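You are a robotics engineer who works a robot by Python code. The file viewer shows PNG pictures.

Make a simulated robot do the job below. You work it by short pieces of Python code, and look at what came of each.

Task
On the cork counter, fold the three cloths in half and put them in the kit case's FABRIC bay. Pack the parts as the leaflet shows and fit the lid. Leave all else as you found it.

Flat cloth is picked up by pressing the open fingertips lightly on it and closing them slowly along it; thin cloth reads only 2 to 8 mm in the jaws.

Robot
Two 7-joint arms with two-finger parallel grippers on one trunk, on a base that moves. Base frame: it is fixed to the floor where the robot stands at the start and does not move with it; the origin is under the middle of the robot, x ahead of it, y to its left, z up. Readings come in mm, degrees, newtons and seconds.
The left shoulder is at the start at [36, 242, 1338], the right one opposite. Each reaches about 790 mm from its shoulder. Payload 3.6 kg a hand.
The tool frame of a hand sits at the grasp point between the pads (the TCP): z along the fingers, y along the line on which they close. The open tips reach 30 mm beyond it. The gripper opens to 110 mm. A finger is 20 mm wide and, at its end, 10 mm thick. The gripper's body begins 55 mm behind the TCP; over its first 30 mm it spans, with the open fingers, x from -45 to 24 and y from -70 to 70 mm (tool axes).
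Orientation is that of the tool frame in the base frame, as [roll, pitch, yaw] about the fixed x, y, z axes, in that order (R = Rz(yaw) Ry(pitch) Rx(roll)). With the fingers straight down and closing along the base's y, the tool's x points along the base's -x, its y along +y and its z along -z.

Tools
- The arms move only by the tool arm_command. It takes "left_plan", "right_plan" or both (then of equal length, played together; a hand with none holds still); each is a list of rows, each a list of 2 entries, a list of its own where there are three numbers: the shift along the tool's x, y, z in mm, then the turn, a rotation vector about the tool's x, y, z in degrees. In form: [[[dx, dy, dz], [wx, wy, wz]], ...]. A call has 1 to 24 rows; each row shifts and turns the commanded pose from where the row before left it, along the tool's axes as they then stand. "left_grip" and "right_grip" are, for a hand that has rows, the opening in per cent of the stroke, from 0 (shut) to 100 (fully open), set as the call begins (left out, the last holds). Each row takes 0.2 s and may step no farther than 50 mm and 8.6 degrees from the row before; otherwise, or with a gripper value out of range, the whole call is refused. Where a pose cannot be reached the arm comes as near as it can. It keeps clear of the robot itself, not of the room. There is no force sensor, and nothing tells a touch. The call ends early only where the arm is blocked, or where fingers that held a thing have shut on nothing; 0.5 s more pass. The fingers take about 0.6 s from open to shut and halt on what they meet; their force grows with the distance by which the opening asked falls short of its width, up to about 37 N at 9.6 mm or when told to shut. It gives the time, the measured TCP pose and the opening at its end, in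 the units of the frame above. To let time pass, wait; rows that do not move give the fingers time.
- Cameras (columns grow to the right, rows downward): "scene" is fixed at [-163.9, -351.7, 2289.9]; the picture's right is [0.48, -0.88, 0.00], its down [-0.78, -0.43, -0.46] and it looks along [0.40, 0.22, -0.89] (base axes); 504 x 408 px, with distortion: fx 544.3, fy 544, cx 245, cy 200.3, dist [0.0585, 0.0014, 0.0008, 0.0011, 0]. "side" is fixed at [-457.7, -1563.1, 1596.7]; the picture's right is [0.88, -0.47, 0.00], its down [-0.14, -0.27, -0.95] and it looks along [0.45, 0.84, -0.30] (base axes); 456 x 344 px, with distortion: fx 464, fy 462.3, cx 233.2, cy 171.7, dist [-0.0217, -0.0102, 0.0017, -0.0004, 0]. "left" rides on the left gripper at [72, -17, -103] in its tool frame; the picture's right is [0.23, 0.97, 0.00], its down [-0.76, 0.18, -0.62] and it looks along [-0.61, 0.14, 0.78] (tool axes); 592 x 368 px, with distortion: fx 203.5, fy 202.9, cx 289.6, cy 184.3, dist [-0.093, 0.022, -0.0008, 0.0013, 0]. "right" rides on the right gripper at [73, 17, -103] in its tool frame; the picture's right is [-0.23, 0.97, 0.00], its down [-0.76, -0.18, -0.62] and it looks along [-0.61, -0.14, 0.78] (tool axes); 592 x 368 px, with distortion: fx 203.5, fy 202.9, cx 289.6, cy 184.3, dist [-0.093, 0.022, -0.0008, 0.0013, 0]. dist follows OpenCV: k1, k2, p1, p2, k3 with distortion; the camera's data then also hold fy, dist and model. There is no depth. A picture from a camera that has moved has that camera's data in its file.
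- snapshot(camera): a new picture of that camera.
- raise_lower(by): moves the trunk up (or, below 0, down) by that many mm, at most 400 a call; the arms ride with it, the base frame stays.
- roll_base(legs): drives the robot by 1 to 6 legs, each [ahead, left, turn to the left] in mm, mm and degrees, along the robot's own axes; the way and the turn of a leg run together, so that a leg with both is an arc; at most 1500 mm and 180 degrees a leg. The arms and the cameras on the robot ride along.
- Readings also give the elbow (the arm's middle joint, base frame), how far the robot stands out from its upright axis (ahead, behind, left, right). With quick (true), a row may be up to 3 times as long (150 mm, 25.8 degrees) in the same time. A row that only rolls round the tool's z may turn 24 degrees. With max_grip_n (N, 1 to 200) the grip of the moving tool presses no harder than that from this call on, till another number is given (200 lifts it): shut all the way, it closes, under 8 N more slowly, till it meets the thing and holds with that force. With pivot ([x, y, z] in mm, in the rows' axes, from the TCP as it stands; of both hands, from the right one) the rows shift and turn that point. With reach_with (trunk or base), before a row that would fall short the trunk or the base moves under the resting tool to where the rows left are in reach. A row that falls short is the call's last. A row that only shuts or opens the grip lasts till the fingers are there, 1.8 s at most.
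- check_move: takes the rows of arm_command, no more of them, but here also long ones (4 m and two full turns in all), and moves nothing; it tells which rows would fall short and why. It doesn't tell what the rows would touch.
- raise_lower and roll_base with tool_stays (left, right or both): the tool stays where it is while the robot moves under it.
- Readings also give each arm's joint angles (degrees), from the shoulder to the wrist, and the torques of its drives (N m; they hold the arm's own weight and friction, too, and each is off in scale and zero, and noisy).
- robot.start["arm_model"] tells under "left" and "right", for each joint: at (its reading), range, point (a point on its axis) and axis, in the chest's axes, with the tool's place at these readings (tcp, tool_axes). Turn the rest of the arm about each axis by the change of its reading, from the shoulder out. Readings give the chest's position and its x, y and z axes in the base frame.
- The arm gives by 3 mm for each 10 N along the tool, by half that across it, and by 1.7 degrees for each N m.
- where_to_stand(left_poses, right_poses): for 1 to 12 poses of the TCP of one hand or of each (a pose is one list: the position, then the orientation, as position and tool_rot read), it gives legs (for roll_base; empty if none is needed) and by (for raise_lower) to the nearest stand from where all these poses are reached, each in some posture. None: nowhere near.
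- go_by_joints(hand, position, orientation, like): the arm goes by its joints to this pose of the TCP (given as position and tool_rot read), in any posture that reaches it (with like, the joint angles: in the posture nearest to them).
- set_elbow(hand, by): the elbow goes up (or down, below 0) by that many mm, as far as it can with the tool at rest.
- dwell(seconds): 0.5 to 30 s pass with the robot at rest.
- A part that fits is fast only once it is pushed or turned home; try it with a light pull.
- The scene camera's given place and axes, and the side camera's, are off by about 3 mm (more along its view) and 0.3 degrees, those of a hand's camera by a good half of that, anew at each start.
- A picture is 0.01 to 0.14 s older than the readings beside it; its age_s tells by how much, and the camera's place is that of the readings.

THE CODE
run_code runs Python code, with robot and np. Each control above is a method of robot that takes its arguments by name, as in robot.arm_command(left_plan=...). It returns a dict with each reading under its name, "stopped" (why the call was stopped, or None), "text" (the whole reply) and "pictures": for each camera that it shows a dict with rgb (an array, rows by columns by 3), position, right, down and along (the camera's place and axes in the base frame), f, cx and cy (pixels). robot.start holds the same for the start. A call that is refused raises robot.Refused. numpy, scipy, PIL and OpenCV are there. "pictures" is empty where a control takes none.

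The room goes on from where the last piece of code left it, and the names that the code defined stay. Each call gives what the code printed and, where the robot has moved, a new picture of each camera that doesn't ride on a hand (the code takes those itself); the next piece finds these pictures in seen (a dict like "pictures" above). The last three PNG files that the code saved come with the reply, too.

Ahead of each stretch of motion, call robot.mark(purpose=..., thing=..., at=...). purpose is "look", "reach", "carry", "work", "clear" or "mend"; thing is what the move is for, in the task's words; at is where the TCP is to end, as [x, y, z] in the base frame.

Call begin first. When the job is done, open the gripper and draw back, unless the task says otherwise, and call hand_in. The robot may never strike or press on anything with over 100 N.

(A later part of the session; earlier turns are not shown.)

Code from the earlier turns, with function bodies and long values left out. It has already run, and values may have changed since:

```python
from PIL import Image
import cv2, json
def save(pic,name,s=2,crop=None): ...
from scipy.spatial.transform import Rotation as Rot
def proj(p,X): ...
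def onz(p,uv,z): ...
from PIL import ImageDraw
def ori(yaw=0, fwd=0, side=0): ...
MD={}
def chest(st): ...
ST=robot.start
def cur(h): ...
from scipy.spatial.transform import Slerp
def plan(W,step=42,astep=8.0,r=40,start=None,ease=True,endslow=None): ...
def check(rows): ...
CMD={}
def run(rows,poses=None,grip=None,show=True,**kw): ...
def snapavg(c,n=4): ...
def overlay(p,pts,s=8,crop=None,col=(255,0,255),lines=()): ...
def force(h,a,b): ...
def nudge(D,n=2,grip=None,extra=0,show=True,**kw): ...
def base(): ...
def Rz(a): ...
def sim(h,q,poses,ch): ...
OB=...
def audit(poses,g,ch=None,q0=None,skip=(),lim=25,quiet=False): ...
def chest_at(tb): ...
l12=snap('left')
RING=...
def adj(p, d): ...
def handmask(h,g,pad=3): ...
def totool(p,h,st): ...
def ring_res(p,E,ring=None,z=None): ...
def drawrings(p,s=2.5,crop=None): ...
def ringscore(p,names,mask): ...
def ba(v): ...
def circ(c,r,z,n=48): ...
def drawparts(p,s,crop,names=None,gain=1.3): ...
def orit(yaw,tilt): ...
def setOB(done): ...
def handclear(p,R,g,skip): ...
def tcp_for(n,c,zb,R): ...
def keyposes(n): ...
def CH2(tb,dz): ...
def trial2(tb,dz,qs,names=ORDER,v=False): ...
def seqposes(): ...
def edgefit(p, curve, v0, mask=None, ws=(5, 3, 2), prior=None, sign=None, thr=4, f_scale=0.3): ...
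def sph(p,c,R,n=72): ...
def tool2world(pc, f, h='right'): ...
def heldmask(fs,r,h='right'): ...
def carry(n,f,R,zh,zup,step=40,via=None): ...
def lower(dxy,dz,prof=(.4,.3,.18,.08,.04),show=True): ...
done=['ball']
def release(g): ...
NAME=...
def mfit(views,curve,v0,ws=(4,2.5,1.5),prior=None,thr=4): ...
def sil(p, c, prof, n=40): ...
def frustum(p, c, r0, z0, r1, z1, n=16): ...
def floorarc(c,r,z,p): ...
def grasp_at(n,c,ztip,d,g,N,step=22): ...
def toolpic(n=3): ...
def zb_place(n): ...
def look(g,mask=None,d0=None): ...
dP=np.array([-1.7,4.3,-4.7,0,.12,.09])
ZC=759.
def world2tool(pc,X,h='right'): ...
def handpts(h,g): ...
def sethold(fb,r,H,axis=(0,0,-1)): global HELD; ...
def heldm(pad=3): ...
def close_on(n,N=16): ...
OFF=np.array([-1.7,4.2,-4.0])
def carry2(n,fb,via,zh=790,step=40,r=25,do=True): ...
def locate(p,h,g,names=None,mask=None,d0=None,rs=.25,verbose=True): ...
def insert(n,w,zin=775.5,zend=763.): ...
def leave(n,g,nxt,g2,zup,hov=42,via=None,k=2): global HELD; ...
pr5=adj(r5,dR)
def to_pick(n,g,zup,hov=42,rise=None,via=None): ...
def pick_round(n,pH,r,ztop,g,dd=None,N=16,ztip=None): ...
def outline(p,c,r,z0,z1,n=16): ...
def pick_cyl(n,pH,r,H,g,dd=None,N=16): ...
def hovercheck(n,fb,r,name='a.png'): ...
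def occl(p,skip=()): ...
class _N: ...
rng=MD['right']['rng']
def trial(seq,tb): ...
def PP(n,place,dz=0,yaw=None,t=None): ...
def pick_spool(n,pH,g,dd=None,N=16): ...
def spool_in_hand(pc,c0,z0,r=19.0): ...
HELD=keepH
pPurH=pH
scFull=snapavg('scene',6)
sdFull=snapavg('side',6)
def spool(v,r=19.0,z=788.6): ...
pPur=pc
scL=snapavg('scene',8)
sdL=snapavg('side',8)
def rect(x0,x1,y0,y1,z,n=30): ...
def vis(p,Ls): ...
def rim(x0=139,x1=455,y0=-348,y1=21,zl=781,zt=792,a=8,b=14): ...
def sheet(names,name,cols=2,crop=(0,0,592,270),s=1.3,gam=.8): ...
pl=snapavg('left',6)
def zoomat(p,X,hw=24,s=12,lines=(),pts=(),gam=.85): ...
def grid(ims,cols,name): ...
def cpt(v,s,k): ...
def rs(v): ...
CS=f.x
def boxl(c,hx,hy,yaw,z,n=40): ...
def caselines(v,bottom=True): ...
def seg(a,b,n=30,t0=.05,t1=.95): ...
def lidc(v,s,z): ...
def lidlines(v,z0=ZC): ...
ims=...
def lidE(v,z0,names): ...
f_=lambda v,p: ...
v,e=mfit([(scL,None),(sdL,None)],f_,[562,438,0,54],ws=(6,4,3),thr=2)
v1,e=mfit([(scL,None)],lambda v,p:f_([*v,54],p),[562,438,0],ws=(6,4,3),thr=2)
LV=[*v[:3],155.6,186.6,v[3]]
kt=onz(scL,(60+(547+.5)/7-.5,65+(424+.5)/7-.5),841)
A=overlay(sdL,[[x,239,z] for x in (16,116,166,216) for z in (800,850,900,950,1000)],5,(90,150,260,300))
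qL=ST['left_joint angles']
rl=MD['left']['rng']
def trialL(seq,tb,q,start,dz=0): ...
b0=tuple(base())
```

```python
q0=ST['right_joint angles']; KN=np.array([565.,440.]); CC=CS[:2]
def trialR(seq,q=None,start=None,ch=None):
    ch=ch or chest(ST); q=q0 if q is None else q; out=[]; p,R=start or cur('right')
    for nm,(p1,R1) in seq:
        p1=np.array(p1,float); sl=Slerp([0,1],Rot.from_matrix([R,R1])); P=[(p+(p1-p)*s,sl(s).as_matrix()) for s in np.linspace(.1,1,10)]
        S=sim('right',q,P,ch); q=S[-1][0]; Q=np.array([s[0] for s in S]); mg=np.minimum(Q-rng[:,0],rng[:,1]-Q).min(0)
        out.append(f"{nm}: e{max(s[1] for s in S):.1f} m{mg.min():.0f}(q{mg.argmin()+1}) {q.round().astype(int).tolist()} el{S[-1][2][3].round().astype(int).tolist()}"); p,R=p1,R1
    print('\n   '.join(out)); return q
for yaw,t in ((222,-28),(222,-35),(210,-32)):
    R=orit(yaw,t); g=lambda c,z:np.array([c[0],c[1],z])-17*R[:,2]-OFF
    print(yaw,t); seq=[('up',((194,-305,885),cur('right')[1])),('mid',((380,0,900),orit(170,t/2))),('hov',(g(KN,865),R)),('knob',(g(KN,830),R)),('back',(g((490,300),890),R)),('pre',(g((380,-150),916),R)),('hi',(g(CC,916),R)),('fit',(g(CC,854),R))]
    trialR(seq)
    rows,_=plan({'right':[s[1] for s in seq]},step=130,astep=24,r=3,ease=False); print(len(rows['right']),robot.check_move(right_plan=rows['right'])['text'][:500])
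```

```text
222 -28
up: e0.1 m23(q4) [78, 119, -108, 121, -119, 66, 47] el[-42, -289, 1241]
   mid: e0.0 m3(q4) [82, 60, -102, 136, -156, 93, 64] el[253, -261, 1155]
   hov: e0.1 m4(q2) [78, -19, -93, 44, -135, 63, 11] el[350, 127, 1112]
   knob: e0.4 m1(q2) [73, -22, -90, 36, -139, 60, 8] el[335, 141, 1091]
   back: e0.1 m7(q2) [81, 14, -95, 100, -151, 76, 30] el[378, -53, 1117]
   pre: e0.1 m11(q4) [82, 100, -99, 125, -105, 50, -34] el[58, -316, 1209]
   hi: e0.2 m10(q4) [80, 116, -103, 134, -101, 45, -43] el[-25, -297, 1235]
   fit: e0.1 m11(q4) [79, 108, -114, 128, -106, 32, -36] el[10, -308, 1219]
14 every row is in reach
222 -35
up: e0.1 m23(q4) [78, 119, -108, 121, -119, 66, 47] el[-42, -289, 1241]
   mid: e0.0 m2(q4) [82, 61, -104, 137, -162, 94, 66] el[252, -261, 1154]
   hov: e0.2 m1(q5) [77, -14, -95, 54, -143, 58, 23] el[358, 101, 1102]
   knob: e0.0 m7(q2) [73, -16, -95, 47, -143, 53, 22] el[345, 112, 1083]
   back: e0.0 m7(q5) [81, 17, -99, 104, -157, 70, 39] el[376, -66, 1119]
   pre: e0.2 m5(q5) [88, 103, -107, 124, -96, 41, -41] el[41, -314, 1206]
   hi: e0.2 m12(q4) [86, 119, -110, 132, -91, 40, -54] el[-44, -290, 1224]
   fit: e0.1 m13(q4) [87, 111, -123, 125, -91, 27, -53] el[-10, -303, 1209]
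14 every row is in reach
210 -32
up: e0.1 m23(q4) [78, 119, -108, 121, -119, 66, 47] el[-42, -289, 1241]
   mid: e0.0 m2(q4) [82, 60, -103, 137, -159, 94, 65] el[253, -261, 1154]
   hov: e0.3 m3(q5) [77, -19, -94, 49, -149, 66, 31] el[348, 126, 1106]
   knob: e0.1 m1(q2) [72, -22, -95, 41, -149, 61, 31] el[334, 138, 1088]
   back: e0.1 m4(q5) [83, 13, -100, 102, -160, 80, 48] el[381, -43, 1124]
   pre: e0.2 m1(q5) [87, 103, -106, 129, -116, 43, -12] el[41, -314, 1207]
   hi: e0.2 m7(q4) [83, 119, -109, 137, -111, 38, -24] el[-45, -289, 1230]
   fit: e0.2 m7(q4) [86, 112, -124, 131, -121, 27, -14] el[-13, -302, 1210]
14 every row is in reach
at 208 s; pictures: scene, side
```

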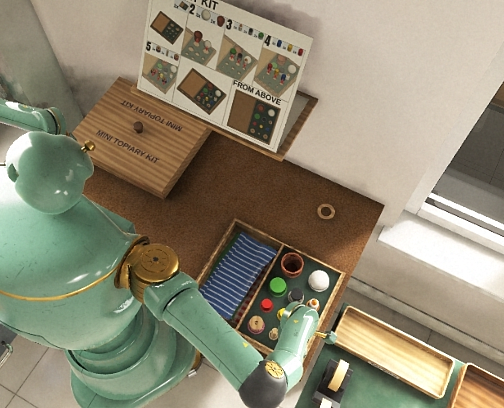

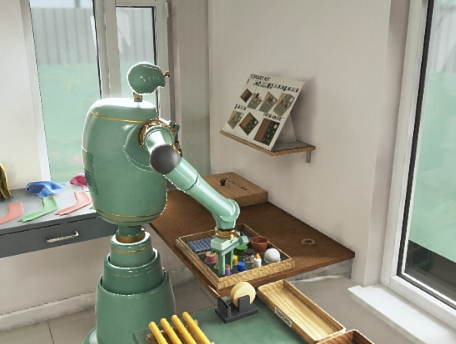

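```python
def face(p,o,ex,ez,w,h,s=14,gam=.7):
    a=(np.arange(int(w*s))+.5)/s; b=(np.arange(int(h*s))+.5)/s; A_,B_=np.meshgrid(a,b); P=np.array(o)+A_.reshape(-1,1)*np.array(ex)+B_.reshape(-1,1)*np.array(ez)
    uv=proj(p,P); im=cv2.remap(p['rgb'],uv[:,0].reshape(A_.shape).astype('f4'),uv[:,1].reshape(A_.shape).astype('f4'),cv2.INTER_CUBIC); im=(255*(im/255.)**gam).astype('u1')
    I=Image.fromarray(im); d=ImageDraw.Draw(I)
    for k in range(0,int(w),5): d.line([(k*s,0),(k*s,12)],fill=(255,255,0)); d.text((k*s+2,12),str(k),fill=(255,255,0))
    for k in range(0,int(h),5): d.line([(0,k*s),(12,k*s)],fill=(255,255,0)); d.text((14,k*s),str(k),fill=(255,255,0))
    return np.array(I)
yR=LV[1]-186.6; xN=LV[0]-155.6
grid([face(p_,(xN-10,yR,823),(1,0,0),(0,0,-1),45,72,11) for p_ in (pPurH,pPur,adj(pr5,np.zeros(6)))],3,'a.png')
for yaw in (222,232,242):
  for t in (-32,-37,-42):
    R=orit(yaw,t); g=lambda c,z:np.array([c[0],c[1],z])-13*R[:,2]-OFF
    seq=[((194,-305,885),cur('right')[1]),((430,-60,900),orit(yaw-35,t*.6)),(g(KN,872),R),(g(KN,836),R),(g((530,370),870),R),(g((470,180),922),R),(g((400,-130),922),R),(g(CC,922),R),(g(CC,860),R)]
    q=q0; p,Rp=cur('right'); out=[]
    for p1,R1 in seq:
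        p1=np.array(p1,float); sl=Slerp([0,1],Rot.from_matrix([Rp,R1])); S=sim('right',q,[(p+(p1-p)*s,sl(s).as_matrix()) for s in np.linspace(.1,1,10)],chest(ST)); q=S[-1][0]; Q=np.array([s[0] for s in S]); mg=np.minimum(Q-rng[:,0],rng[:,1]-Q).min(0)
        out.append(f"{mg.min():.0f}q{mg.argmin()+1}"+('!' if max(s[1] for s in S)>1 else '')); p,Rp=p1,R1
    print(yaw,t,out,q.round().astype(int).tolist())
```

```text
222 -32 ['23q4', '10q4', '7q2', '4q2', '7q2', '12q5', '12q4', '11q4', '11q4'] [83, 110, -119, 127, -99, 29, -44]
222 -37 ['23q4', '10q4', '5q5', '8q2', '9q5', '6q5', '9q5', '12q4', '13q4'] [86, 112, -123, 125, -85, 25, -58]
222 -42 ['23q4', '9q4', '1q5', '10q2', '4q5', '1q5!', '2q5', '14q4', '15q4'] [95, 115, -131, 123, -74, 26, -73]
232 -32 ['23q4', '11q4', '8q2', '5q2', '8q2', '20q5', '16q4', '14q4', '15q4'] [82, 108, -116, 123, -87, 35, -65]
232 -37 ['23q4', '10q4', '11q5', '9q2', '11q2', '16q5', '15q4', '16q4', '17q4'] [86, 109, -121, 121, -75, 33, -78]
232 -42 ['23q4', '9q4', '7q5', '12q2', '13q5', '10q5', '15q4', '19q4', '19q3'] [93, 111, -128, 119, -65, 34, -91]
242 -32 ['23q4', '12q4', '8q2', '5q2', '8q2', '28q4', '19q4', '18q4', '19q4'] [80, 106, -113, 120, -80, 41, -81]
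242 -37 ['23q4', '11q4', '12q2', '9q2', '12q2', '26q4', '19q4', '20q4', '21q4'] [82, 106, -117, 117, -69, 40, -93]
242 -42 ['23q4', '10q4', '15q2', '12q2', '15q2', '25q5', '20q4', '23q4', '24q4'] [87, 106, -122, 114, -58, 41, -105]
at 208 s; pictures: a.png
```

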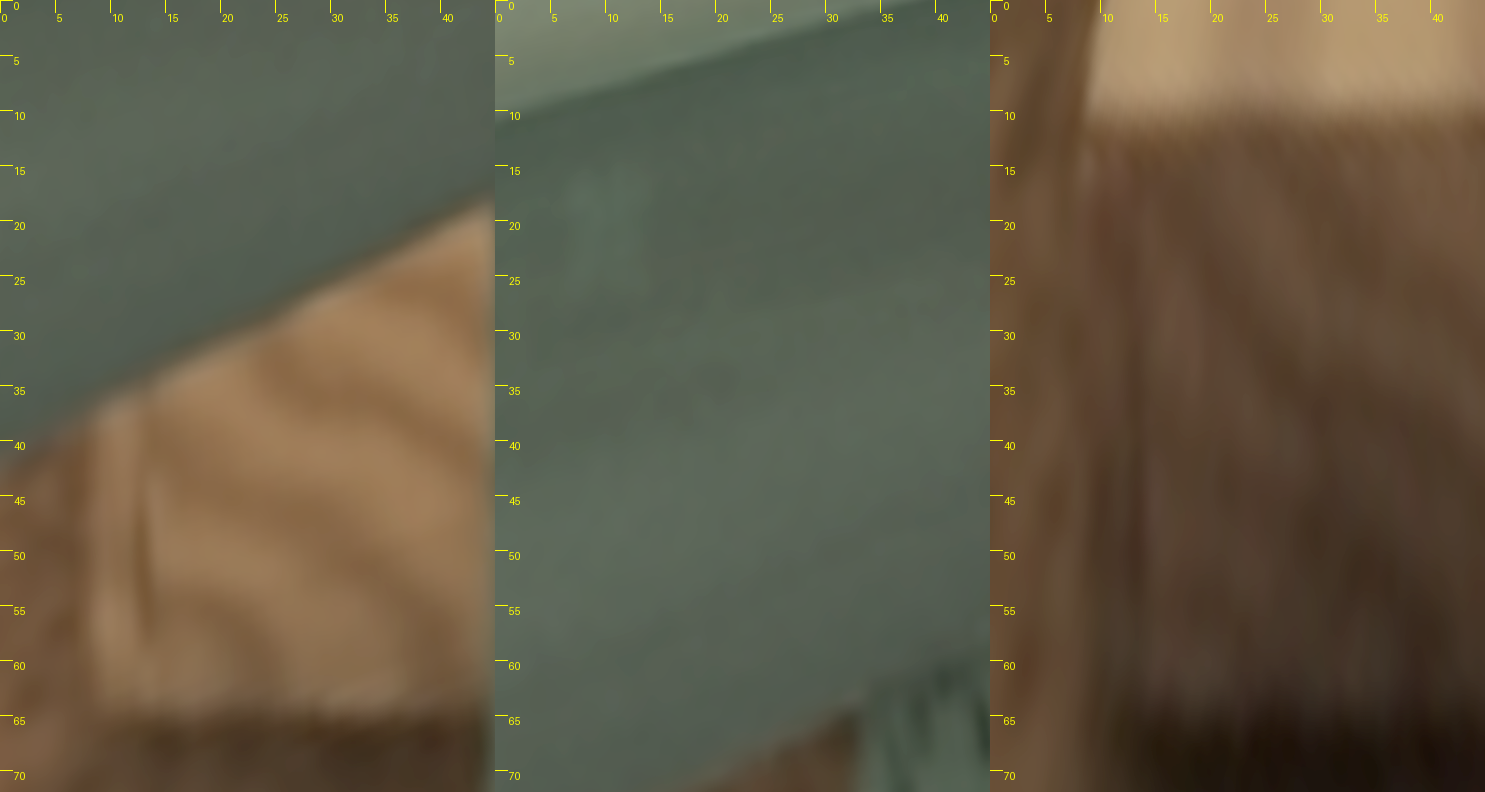

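```python
RL=orit(245,-38)
gl=lambda c,z,off=OFF:np.array([c[0],c[1],z])-13*RL[:,2]-off    # told TCP for the knob's grip point at (c,z)
keepH=HELD; HELD=None; setOB(done+['purple']); OB['dowel']=('c',tuple(RING['dowel'][:2]),8.1,827); OB['glue']=('c',tuple(RING['glue'][:2]),13,829); OB['pot']=('c',tuple(RING['pot'][:2]),31.5,826)
OB['lid']=('b',(409,254,700),(721,628,813)); OB['knob']=('c',(565,440),12.5,842)
p0,R0=cur('right')
WL=[(np.r_[p0[:2],884],R0),(np.array([410,-110,900.]),orit(178,-16)),(np.array([520,290,896.]),orit(238,-36)),(gl(KN,872),RL)]
_,fine=plan({'right':WL},r=[28,120,50],step=12,astep=4,ease=False)
audit({'right':[(p+OFF,R) for p,R in fine['right'][2:]]},46,lim=30)
audit({'right':[(gl(KN,z)+OFF,RL) for z in (872,850,836)]},46,q0={'right':[78,-10,-90,55,-120,50,0]},lim=30)
rowsL,posesL=plan({'right':WL},r=[28,120,50],endslow=[.5,.25]); print(len(rowsL['right'])); check(rowsL)
HELD=keepH
```

```text
right n 73 err 0.3 margins [88, 11, 32, 12, 13, 90, 120] end q [77, -12, -95, 49, -115, 46, -14] el [362, 89, 1103] | [(('purple', 'fing'), 12, 0), (('knob', 'fing'), 15, 72), (('peg2', 'fing'), 22, 0), (('blue', 'fing'), 26, 0), (('shelf', 'wrist'), 26, 67)]
right n 3 err 0.0 margins [94, 8, 54, 39, 47, 117, 151] end q [72, -15, -92, 41, -115, 43, -21] el [347, 104, 1081] | [(('lid', 'fing'), 3, 2), (('knob', 'fing'), 11, 1), (('shelf', 'wrist'), 29, 0)]
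24
check 24 rows: every row is in reach
at 208 s; pictures: scene, side
```

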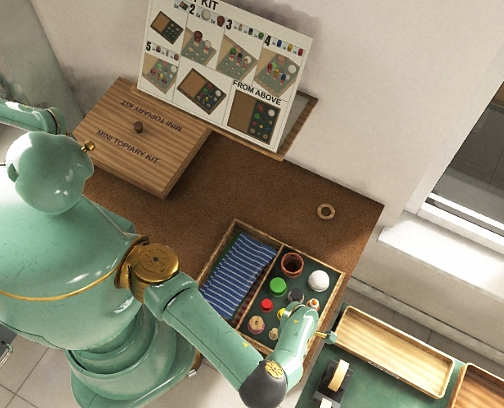

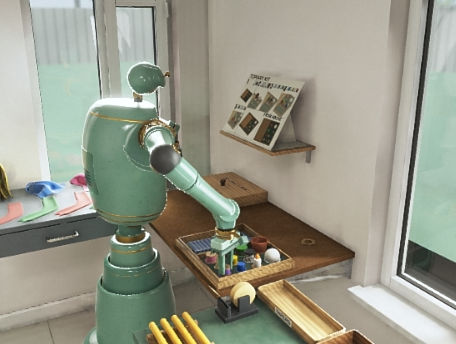

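```python
p0=cur('right')[0]; robot.mark(purpose='clear',thing=NAME['purple'],at=[float(p0[0]),float(p0[1]),884])
nudge({'right':(0,0,0.8)},n=1,grip={'right':45},max_grip_n=200); HELD=None; done.append('purple')
robot.mark(purpose='reach',thing='lid',at=gl(KN,836).round().tolist())
p0,R0=cur('right'); WL[0]=(np.r_[p0[:2],884],R0)
rowsL,posesL=plan({'right':WL},r=[28,120,50],endslow=[.5,.25])
if check(rowsL): run(rowsL,None,show=False)
print(ST['right_position'],ST['right_tool_rot'],ST['right_finger_gap'],ST['right_joint angles'],ST['stopped'],ST['chest position'])
pK=adj(snapavg('right',6),dP); scK=snapavg('scene',8); sdK=snapavg('side',8)
overlay(pK,[],2.4,None,lines=vis(pK,lidlines(LV)+[circ(KN,12,841)])).save('a.png')
save(scK,'b.png',7,(170,205,360,385)); save(scK,'c.png',8,(140,0,320,160))
```

```text
right moved [0.2 0.6 0.7] at [194.5, -304.5, 821.5] [179.6, 0.0, -61.8] gap 44.7 dF [0.6 0.3 0.7]
check 24 rows: every row is in reach
[563.8, 428.3, 888.9] [179.8, -38.2, 65.1] 44.7 [78.4, -10.6, -94.6, 51.3, -115.6, 46.0, -13.1] None [62.5, 238.1, 1209.7]
at 214 s; pictures: scene, side, a.png, b.png, c.png
```

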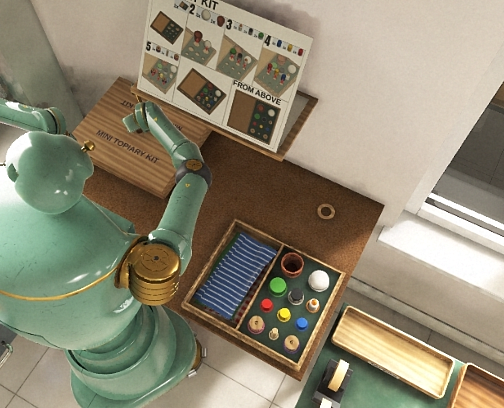

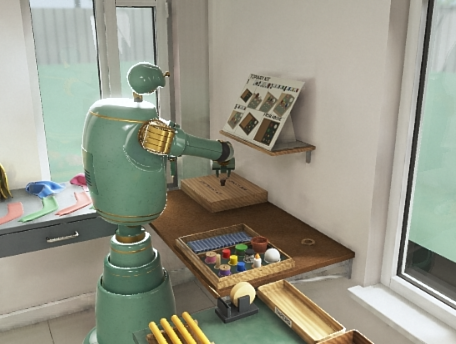

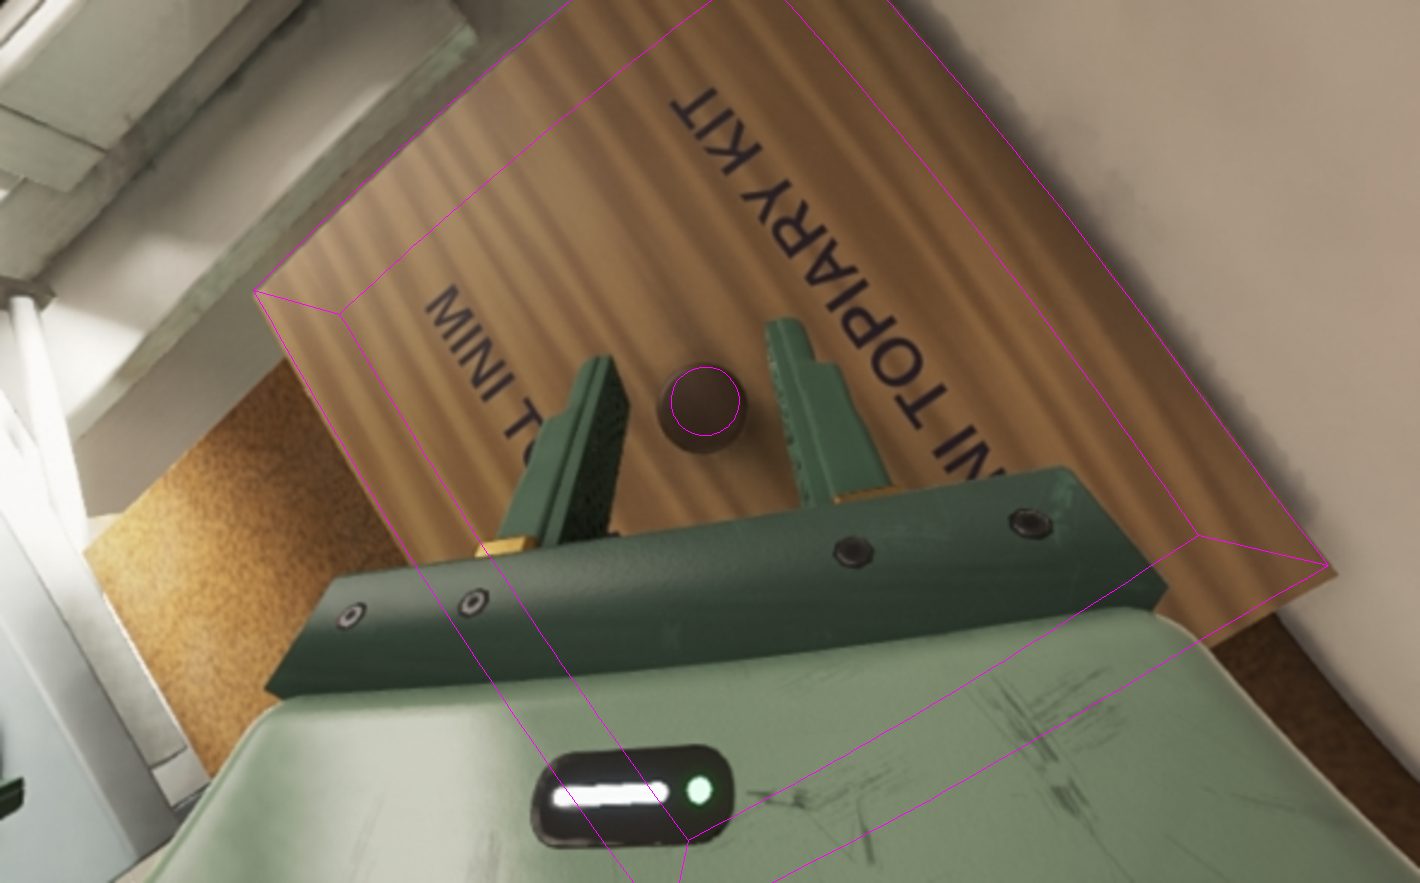

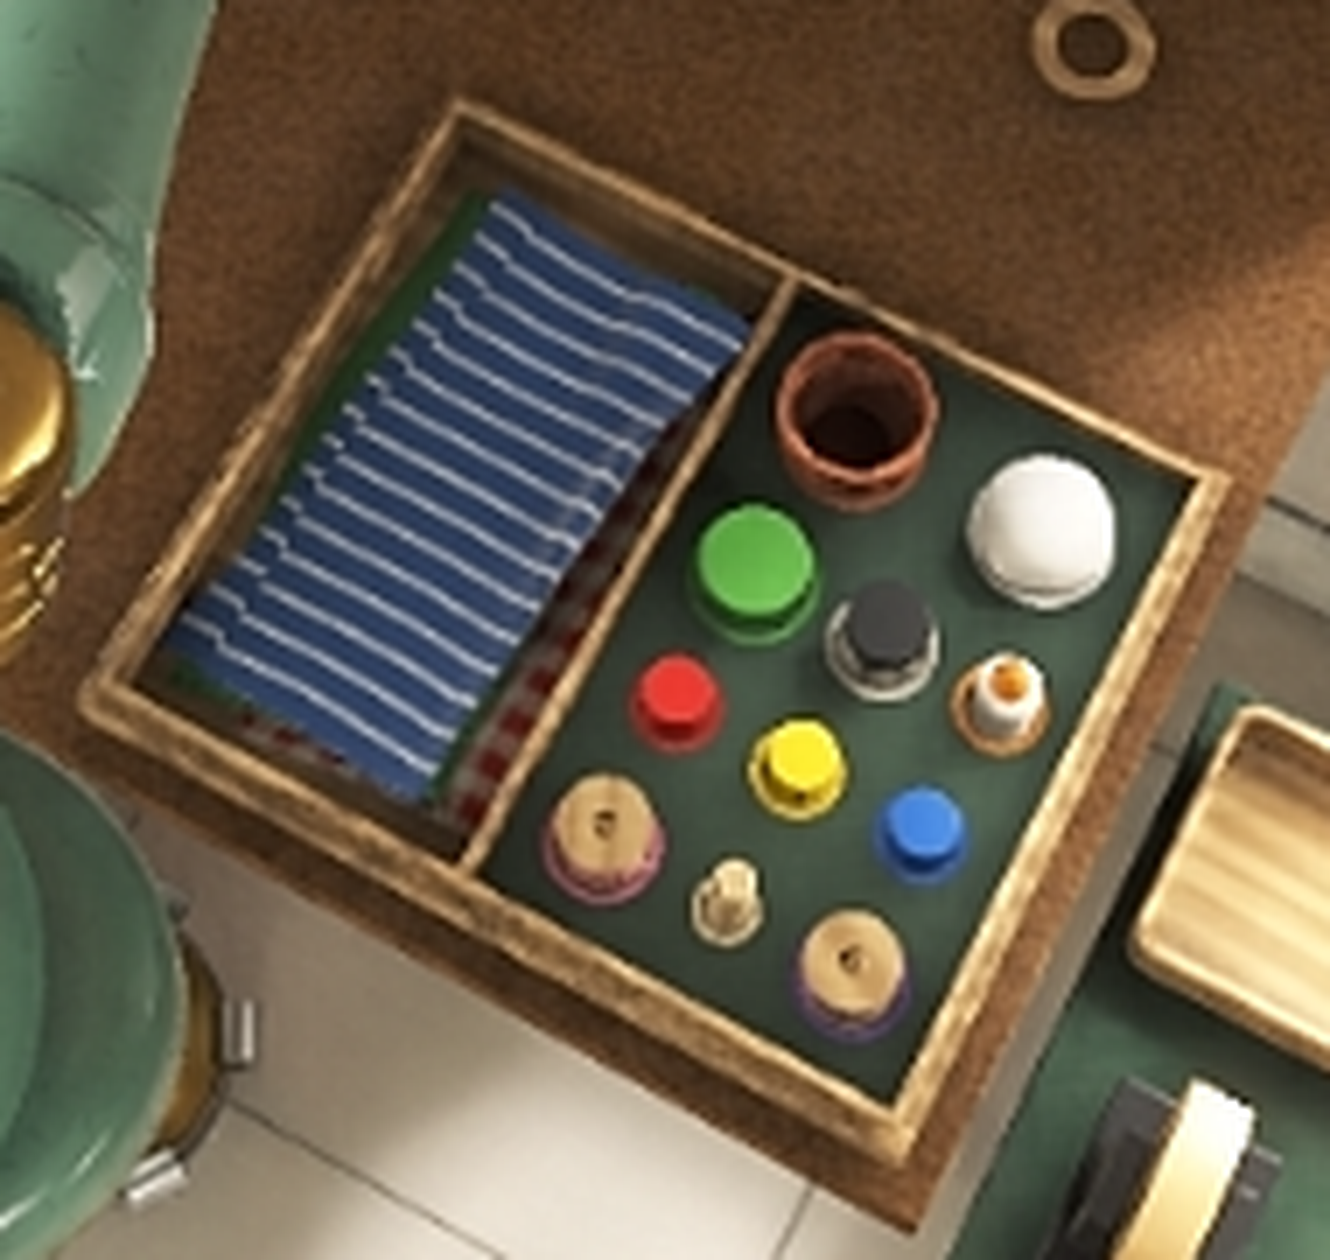

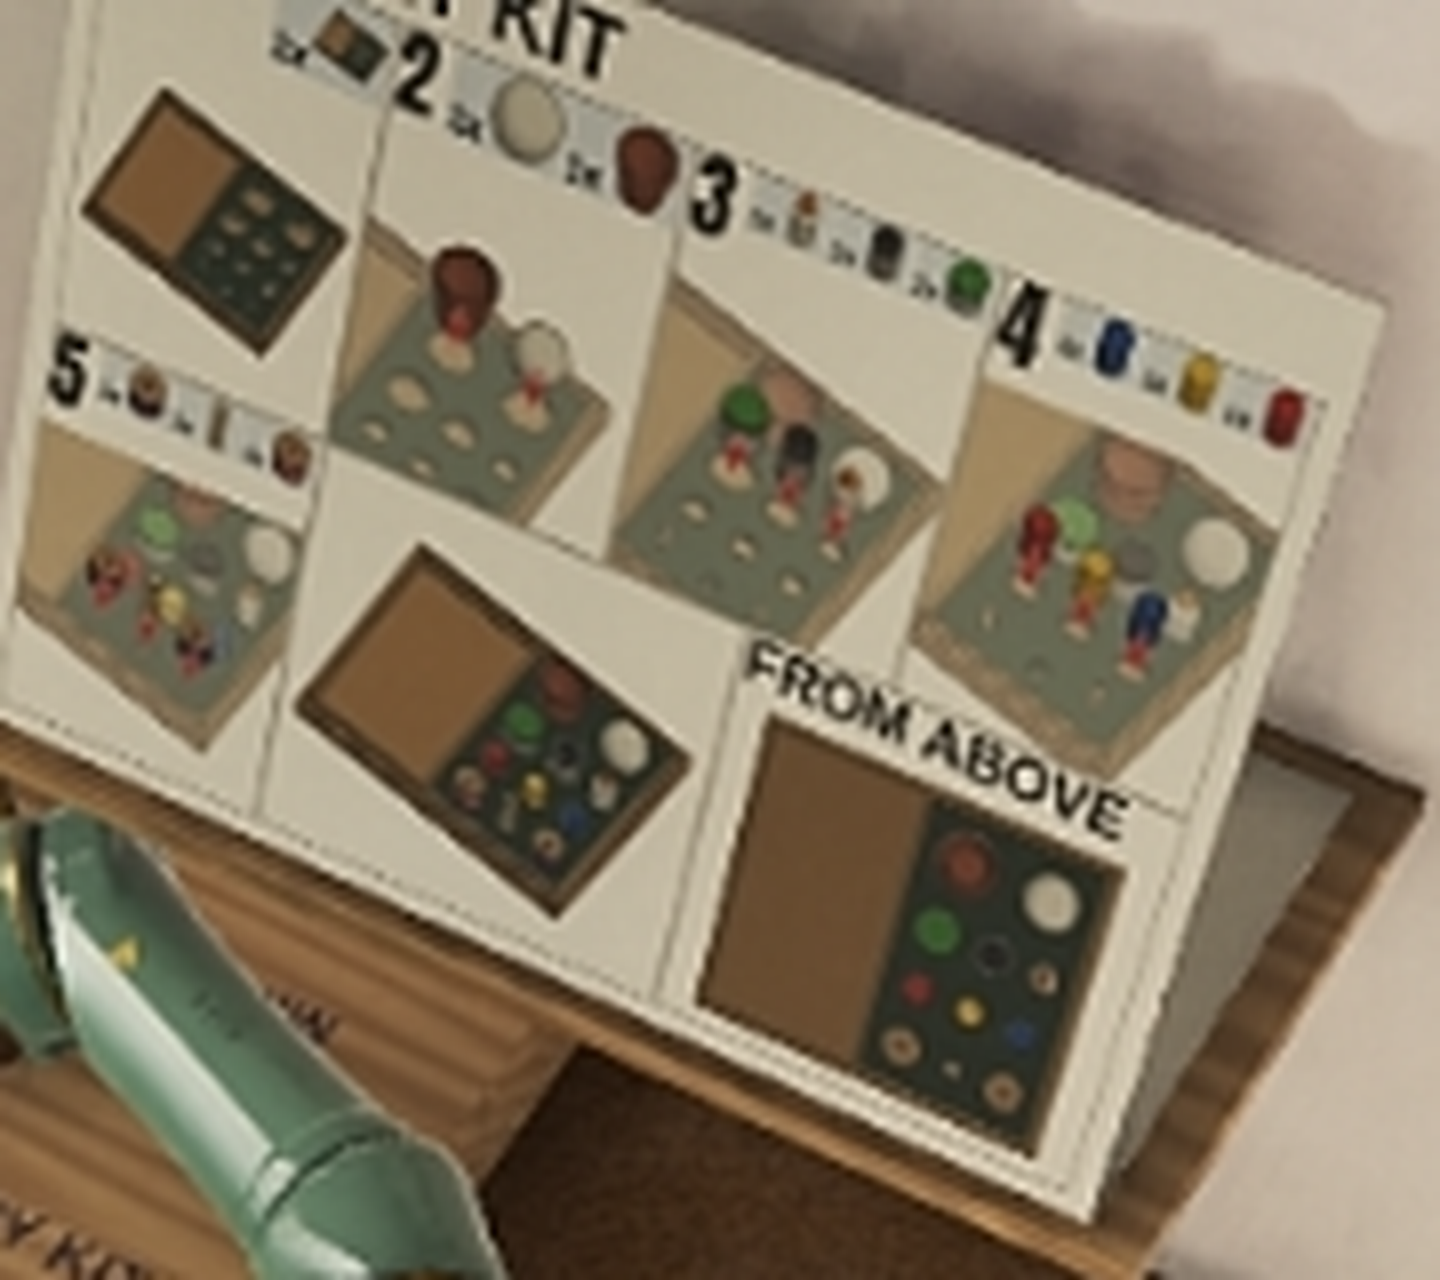

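```python
def topedges(v,z,hx=155.6,hy=186.6,n=60):
    return [L[2:-2] for L in boxl(v[:2],hx,hy,v[2],z,n)]
mK=handmask('right',45,4)
v,e=mfit([(pK,mK)],lambda v,p:topedges(v,v[3]),[564.6,440.5,0,813],ws=(6,4,2.5,1.5),thr=2); print('lid',v,e)
v5,e=mfit([(pK,mK)],lambda v,p:topedges(v,v[3],155.6,v[4]),[*v,186.6],ws=(2.5,1.5),thr=2); print('lid, free length',v5,e)
k,e=mfit([(pK,mK)],lambda u,p:[circ(u[:2],u[2],v[3]+28)],[564,438,15.5],ws=(4,2.5,1.5),thr=1.5); print('knob',k,e)
LK=v.copy()
q_=dict(pK); q_['rgb']=(255*(pK['rgb']/255.)**.6).astype('u1')
overlay(q_,[v[[0,1,3]]],10,(240,120,350,220),lines=[circ(k,k[2],v[3]+28)]).save('a.png')
save(sdL,'b.png',20,(208,170,238,195))
A=overlay(sdL,[[565,440,z] for z in (813,823,833,843)],30,(208,170,238,195)); A.save('b.png')
```

```text
lid [5.6386e+02 4.3758e+02 1.7000e-01 8.1476e+02] [(104, 0.18)]
lid, free length [5.6382e+02 4.3774e+02 1.3000e-01 8.1488e+02 1.8622e+02] [(104, 0.16)]
knob [562.86 438.61  15.93] [(41, 0.11)]
at 214 s; pictures: a.png, b.png
```

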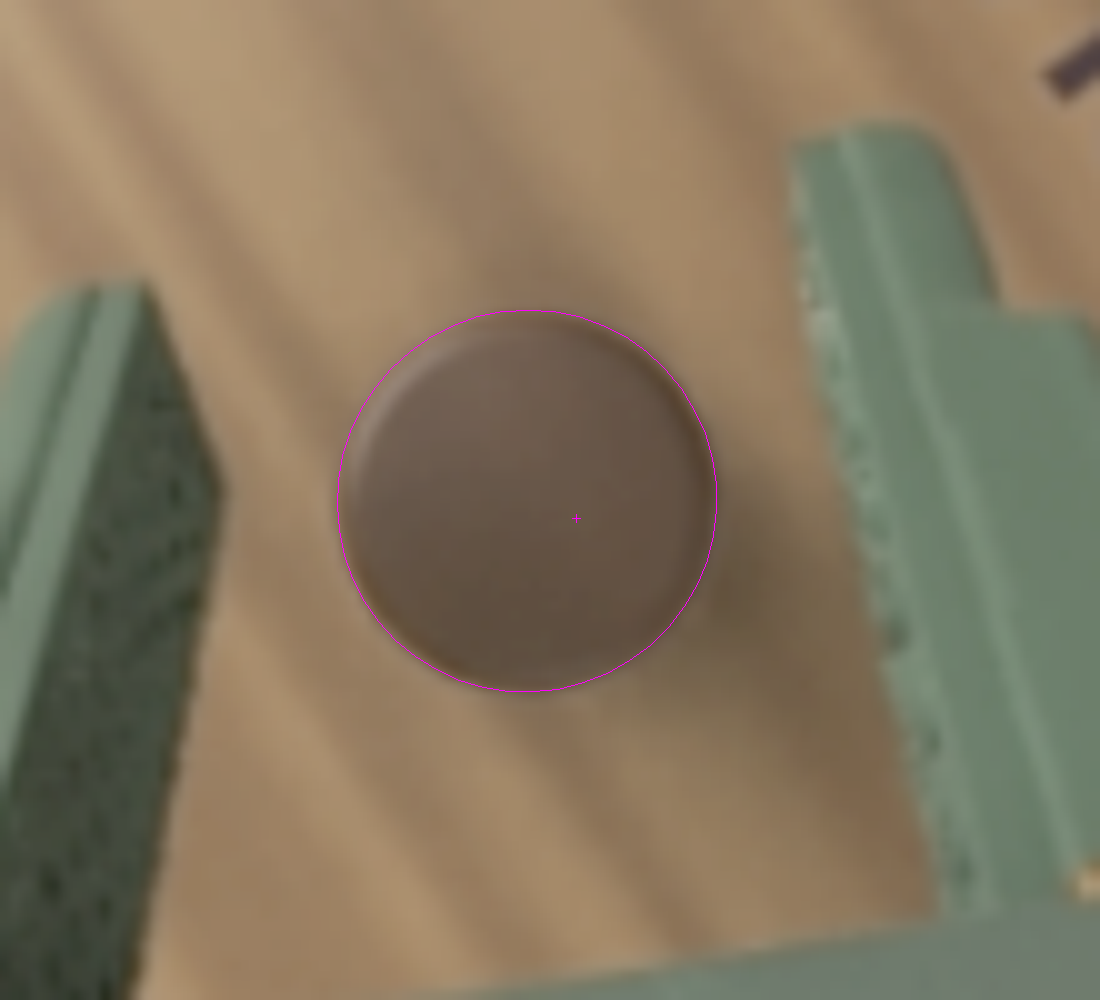

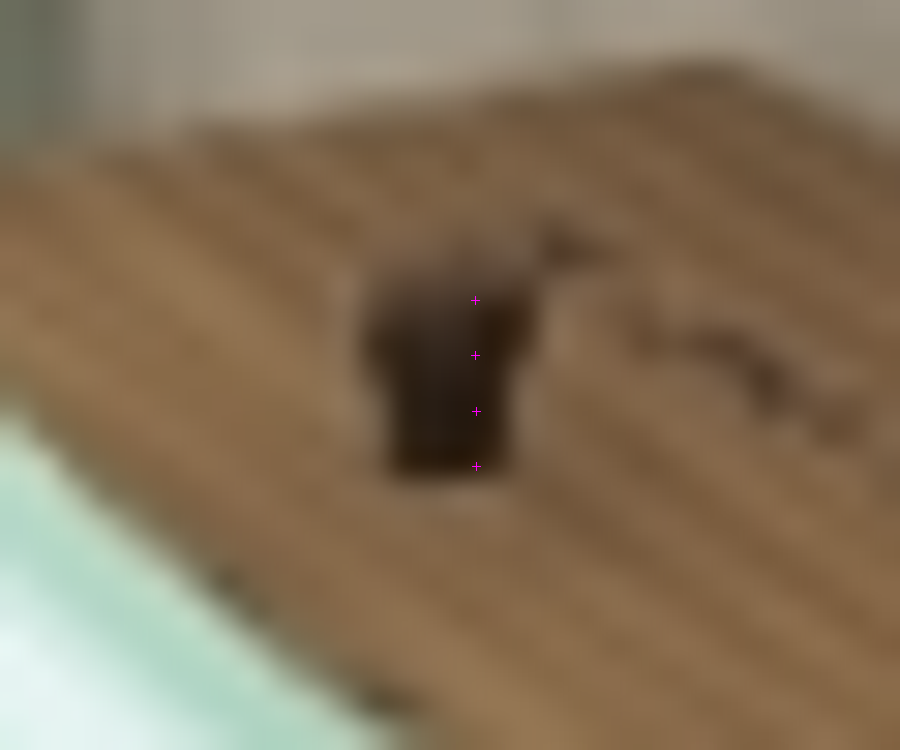

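```python
tgt=np.array([562.9,438.6,814.8+26])-12*RL[:,2]-dP[:3]
rows,poses=plan({'right':[(tgt,RL)]},step=18,endslow=[.55,.25]); 
if check(rows): run(rows,poses,show=False)
print('at',ST['right_position'],ST['right_tool_rot'],'want',tgt.round(1),ST['stopped'])
p1=adj(snapavg('right',6),dP)
v,e=mfit([(p1,handmask('right',45,4))],lambda v,p:topedges(v,v[3]),LK,ws=(4,2.5,1.5),thr=2); print('lid',v,e)
k,e=mfit([(p1,handmask('right',45,2))],lambda u,p:[circ(u[:2],15.6,u[2])],[562.9,438.6,845],ws=(4,2.5,1.5),thr=1.5); print('knob',k,e,world2tool(p1,k).round(2))
ky=world2tool(p1,k)
if abs(ky[1])<2.2:
    A0=ST; close_on('lid',200); pG1=adj(snapavg('right',6),dP); Agrip=ST
    v,e=mfit([(pG1,handmask('right',ST['right_finger_gap'],4))],lambda v,p:topedges(v,v[3]),v,ws=(4,2.5,1.5),thr=2); print('lid held',v,e); LG=v.copy()
    overlay(pG1,[],2.4,None,lines=vis(pG1,topedges(v,v[3]))).save('a.png')
```

```text
check 4 rows: every row is in reach
at [561.2, 427.0, 855.0] [179.8, -38.2, 65.1] want [561.5 427.6 855. ] None
lid [5.6427e+02 4.3709e+02 1.0000e-01 8.1509e+02] [(83, 0.16)]
knob [563.34 438.3  845.72] [(43, 0.14)] [ 4.27 -0.27  8.4 ]
right moved [ 0.6  0.1 -0.2] at [561.8, 427.1, 854.8] [-179.9, -37.8, 64.9] gap 31.1 dF [-0.4 -0.7 -1.7]
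lid held [5.6488e+02 4.3758e+02 2.1000e-01 8.1492e+02] [(82, 0.19)]
at 216 s; pictures: scene, side, a.png
```

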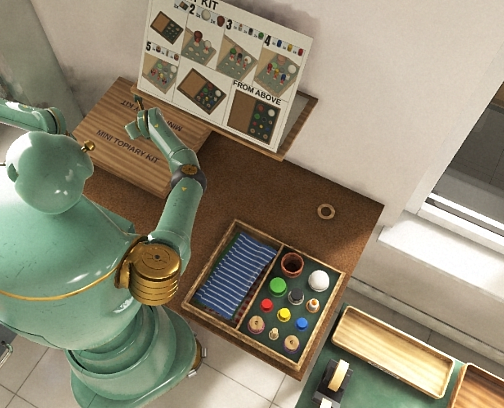

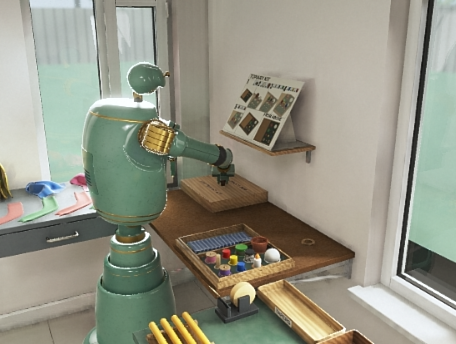

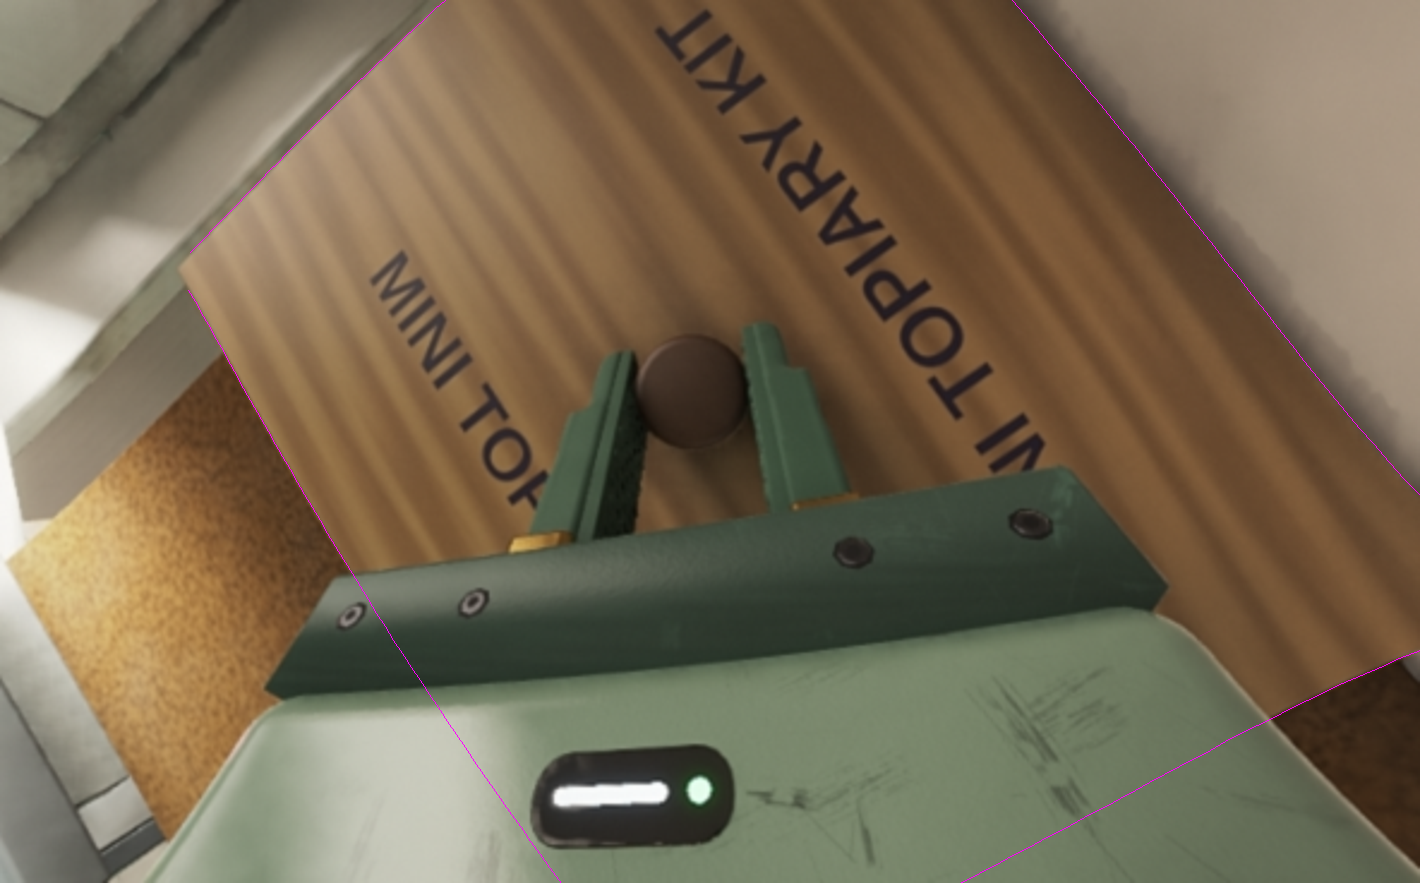

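```python
def toolpose(p):
    # tool pose implied by a (possibly adjusted) right-camera picture
    o=tool2world(p,[0,0,0]); return o,np.array([tool2world(p,e)-o for e in np.eye(3)]).T
oG,RG=toolpose(pG1)
cL=np.array([564.3,438.0,814.9]); LT=(RG.T@(cL-oG),RG.T@Rz(0.15))   # lid top centre and axes in the tool frame
print(LT[0].round(2))
HL=53.7
def lidpts(): return np.vstack([np.vstack(rect(-155.6,155.6,-186.6,186.6,z,14)) for z in (0,-HL)])
HELD=LT[0]+lidpts()@LT[1].T
RLid=LT[1].T.copy()    # tool orientation that holds the lid level and square
def tcpL(c,zb,off): return np.array([c[0],c[1],zb+HL])-RLid@LT[0]-np.array(off)
offK=np.array([-1.2,6.5,-6.8]); offC=np.array([0,4.3,-3.2])
p0,R0=cur('right'); Rc=CMD['right'][1] if 'right' in CMD else R0
W1=[(p0+[-4,-2,26],RLid),(tcpL((505,350),812,offK),RLid)]
W2=[(tcpL((455,190),848,offC),RLid),(tcpL((390,-120),848,offC),RLid),(tcpL(CC,848,offC),RLid),(tcpL(CC,801,offC),RLid)]
_,fine=plan({'right':W1+W2},r=[14,40,80,60,18],step=12,astep=4,ease=False)
audit({'right':[(p+OFF,R) for p,R in fine['right']]},31,skip=['lid','knob'],lim=30)
rows,poses=plan({'right':W1+W2},r=[14,40,80,60,18],step=60,astep=8); check(rows)
robot.mark(purpose='carry',thing='lid',at=tcpL(CC,783.3,offC).round().tolist())
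rows,poses=plan({'right':W1},r=14,step=22,endslow=[.6])
if check(rows): run(rows,poses,show=False)
print(ST['right_position'],ST['right_tool_rot'],ST['right_finger_gap'],ST['right_joint angles'],ST['stopped'])
def lid6(p,g=31):
    o,R=toolpose(p); c0=o+R@LT[0]; R0=R@LT[1]
    def cv(v,p_):
        M=Rot.from_rotvec(v[3:],degrees=True).as_matrix()@R0; return [c0+v[:3]+L[2:-2]@M.T for L in rect(-155.6,155.6,-186.6,186.6,0,70)]
    v,e=mfit([(p,handmask('right',g,4))],cv,np.zeros(6),ws=(5,3,2,1.5),thr=2)
    M=Rot.from_rotvec(v[3:],degrees=True).as_matrix()@R0; print('lid shift in hand',v,e,'centre',(c0+v[:3]).round(2),'rpy',Rot.from_matrix(M).as_euler('xyz',degrees=True).round(2))
    return c0+v[:3],M,cv(v,p)
lid6(pG1); p2=adj(snapavg('right',6),dP); c_,M_,Ls=lid6(p2)
overlay(p2,[],2.4,None,lines=vis(p2,Ls)).save('a.png'); print('dF',force('right',Agrip,ST))
```

```text
[-14.58   0.36  32.39]
right n 63 err 0.3 margins [80, 11, 28, 17, 28, 109, 77] end q [89, 109, -119, 118, -72, 47, -95] el [6, -307, 1205] | [(('wF', 'held'), 7, 62), (('wN', 'held'), 7, 62), (('wR', 'held'), 7, 62), (('wL', 'held'), 8, 62), (('wall', 'held'), 9, 0), (('div', 'held'), 11, 62), (('cloth', 'held'), 16, 62)]
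check 14 rows: every row is in reach
check 7 rows: every row is in reach
[502.0, 336.0, 906.5] [-179.7, -37.7, 64.8] 31.1 [81.9, 12.5, -98.4, 90.8, -132.7, 50.1, 10.2] None
lid shift in hand [-0.79 -0.22  0.64 -0.17 -0.41 -0.22] [(96, 0.1)] centre [563.51 437.78 815.54] rpy [-0.17 -0.41 -0.07]
lid shift in hand [-0.21 -0.08 -0.08  0.13 -0.4   0.1 ] [(96, 0.1)] centre [504.09 346.61 866.53] rpy [ 0.06 -0.23  0.26]
dF [ 0.6  5.1 -6.3]
at 218 s; pictures: scene, side, a.png
```

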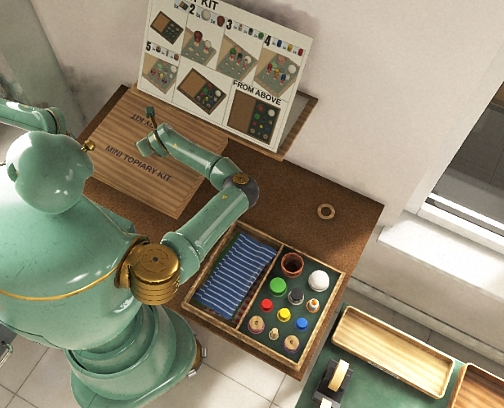

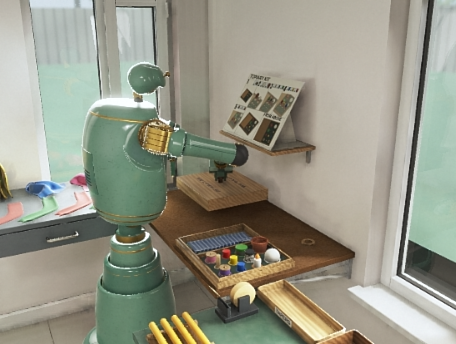

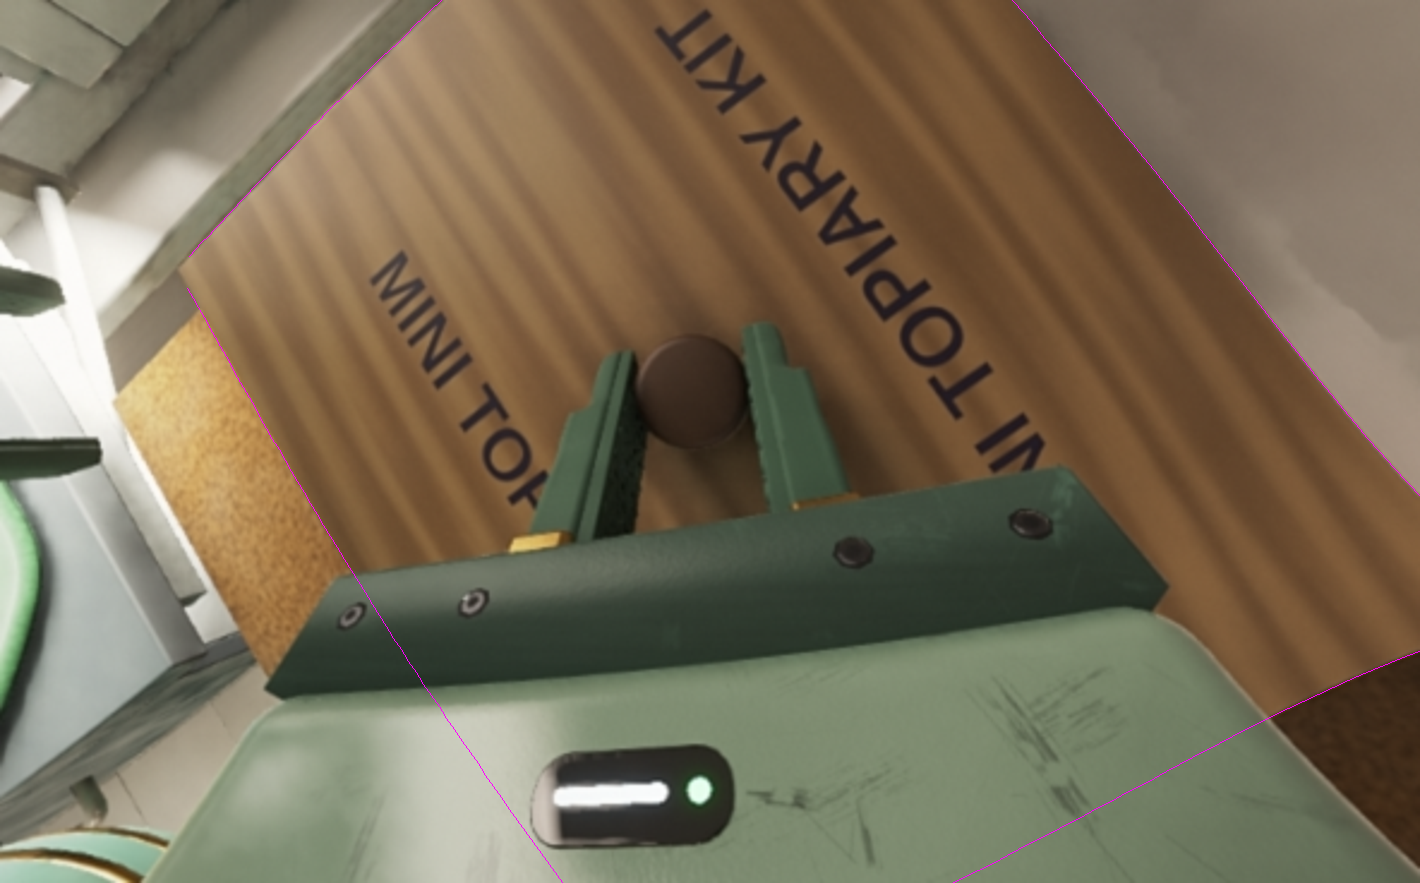

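```python
rows,poses=plan({'right':W2},r=[80,60,16],step=34,endslow=[.6,.4,.25])
if check(rows): run(rows,poses,show=False)
print(ST['right_position'],ST['right_tool_rot'],ST['right_finger_gap'],ST['right_joint angles'],ST['stopped'],'want',W2[-1][0].round(1))
dC=np.r_[offC,-.3,.5,.15]
p3=adj(snapavg('right',6),dC); c_,M_,Ls=lid6(p3); Ahov=ST
scH=snapavg('scene',10); sdH=snapavg('side',10)
def lidbox(c,M): 
    L=rect(-155.6,155.6,-186.6,186.6,0,30)+rect(-155.6,155.6,-186.6,186.6,-HL,30)+[seg((a*155.6,b*186.6,0),(a*155.6,b*186.6,-HL),4,0,1) for a in(-1,1) for b in(-1,1)]
    return [c+l@M.T for l in L]
overlay(scH,[],7,(170,195,365,385),lines=lidbox(c_,M_)).save('a.png'); save(sdH,'b.png',9,(165,190,305,300)); overlay(p3,[],2.4,None,lines=vis(p3,Ls)).save('c.png')
```

```text
check 21 rows: every row is in reach
[289.4, -174.1, 889.6] [-179.8, -38.1, 64.7] 31.1 [88.6, 108.9, -118.7, 118.0, -71.6, 47.7, -96.5] None want [ 291.6 -174.6  892.4]
lid shift in hand [ 0.36 -0.72 -0.14 -0.56 -0.01 -0.14] [(98, 0.08)] centre [ 292.84 -164.5   851.2 ] rpy [-0.59  0.29 -0.04]
at 223 s; pictures: scene, side, a.png, b.png, c.png
```

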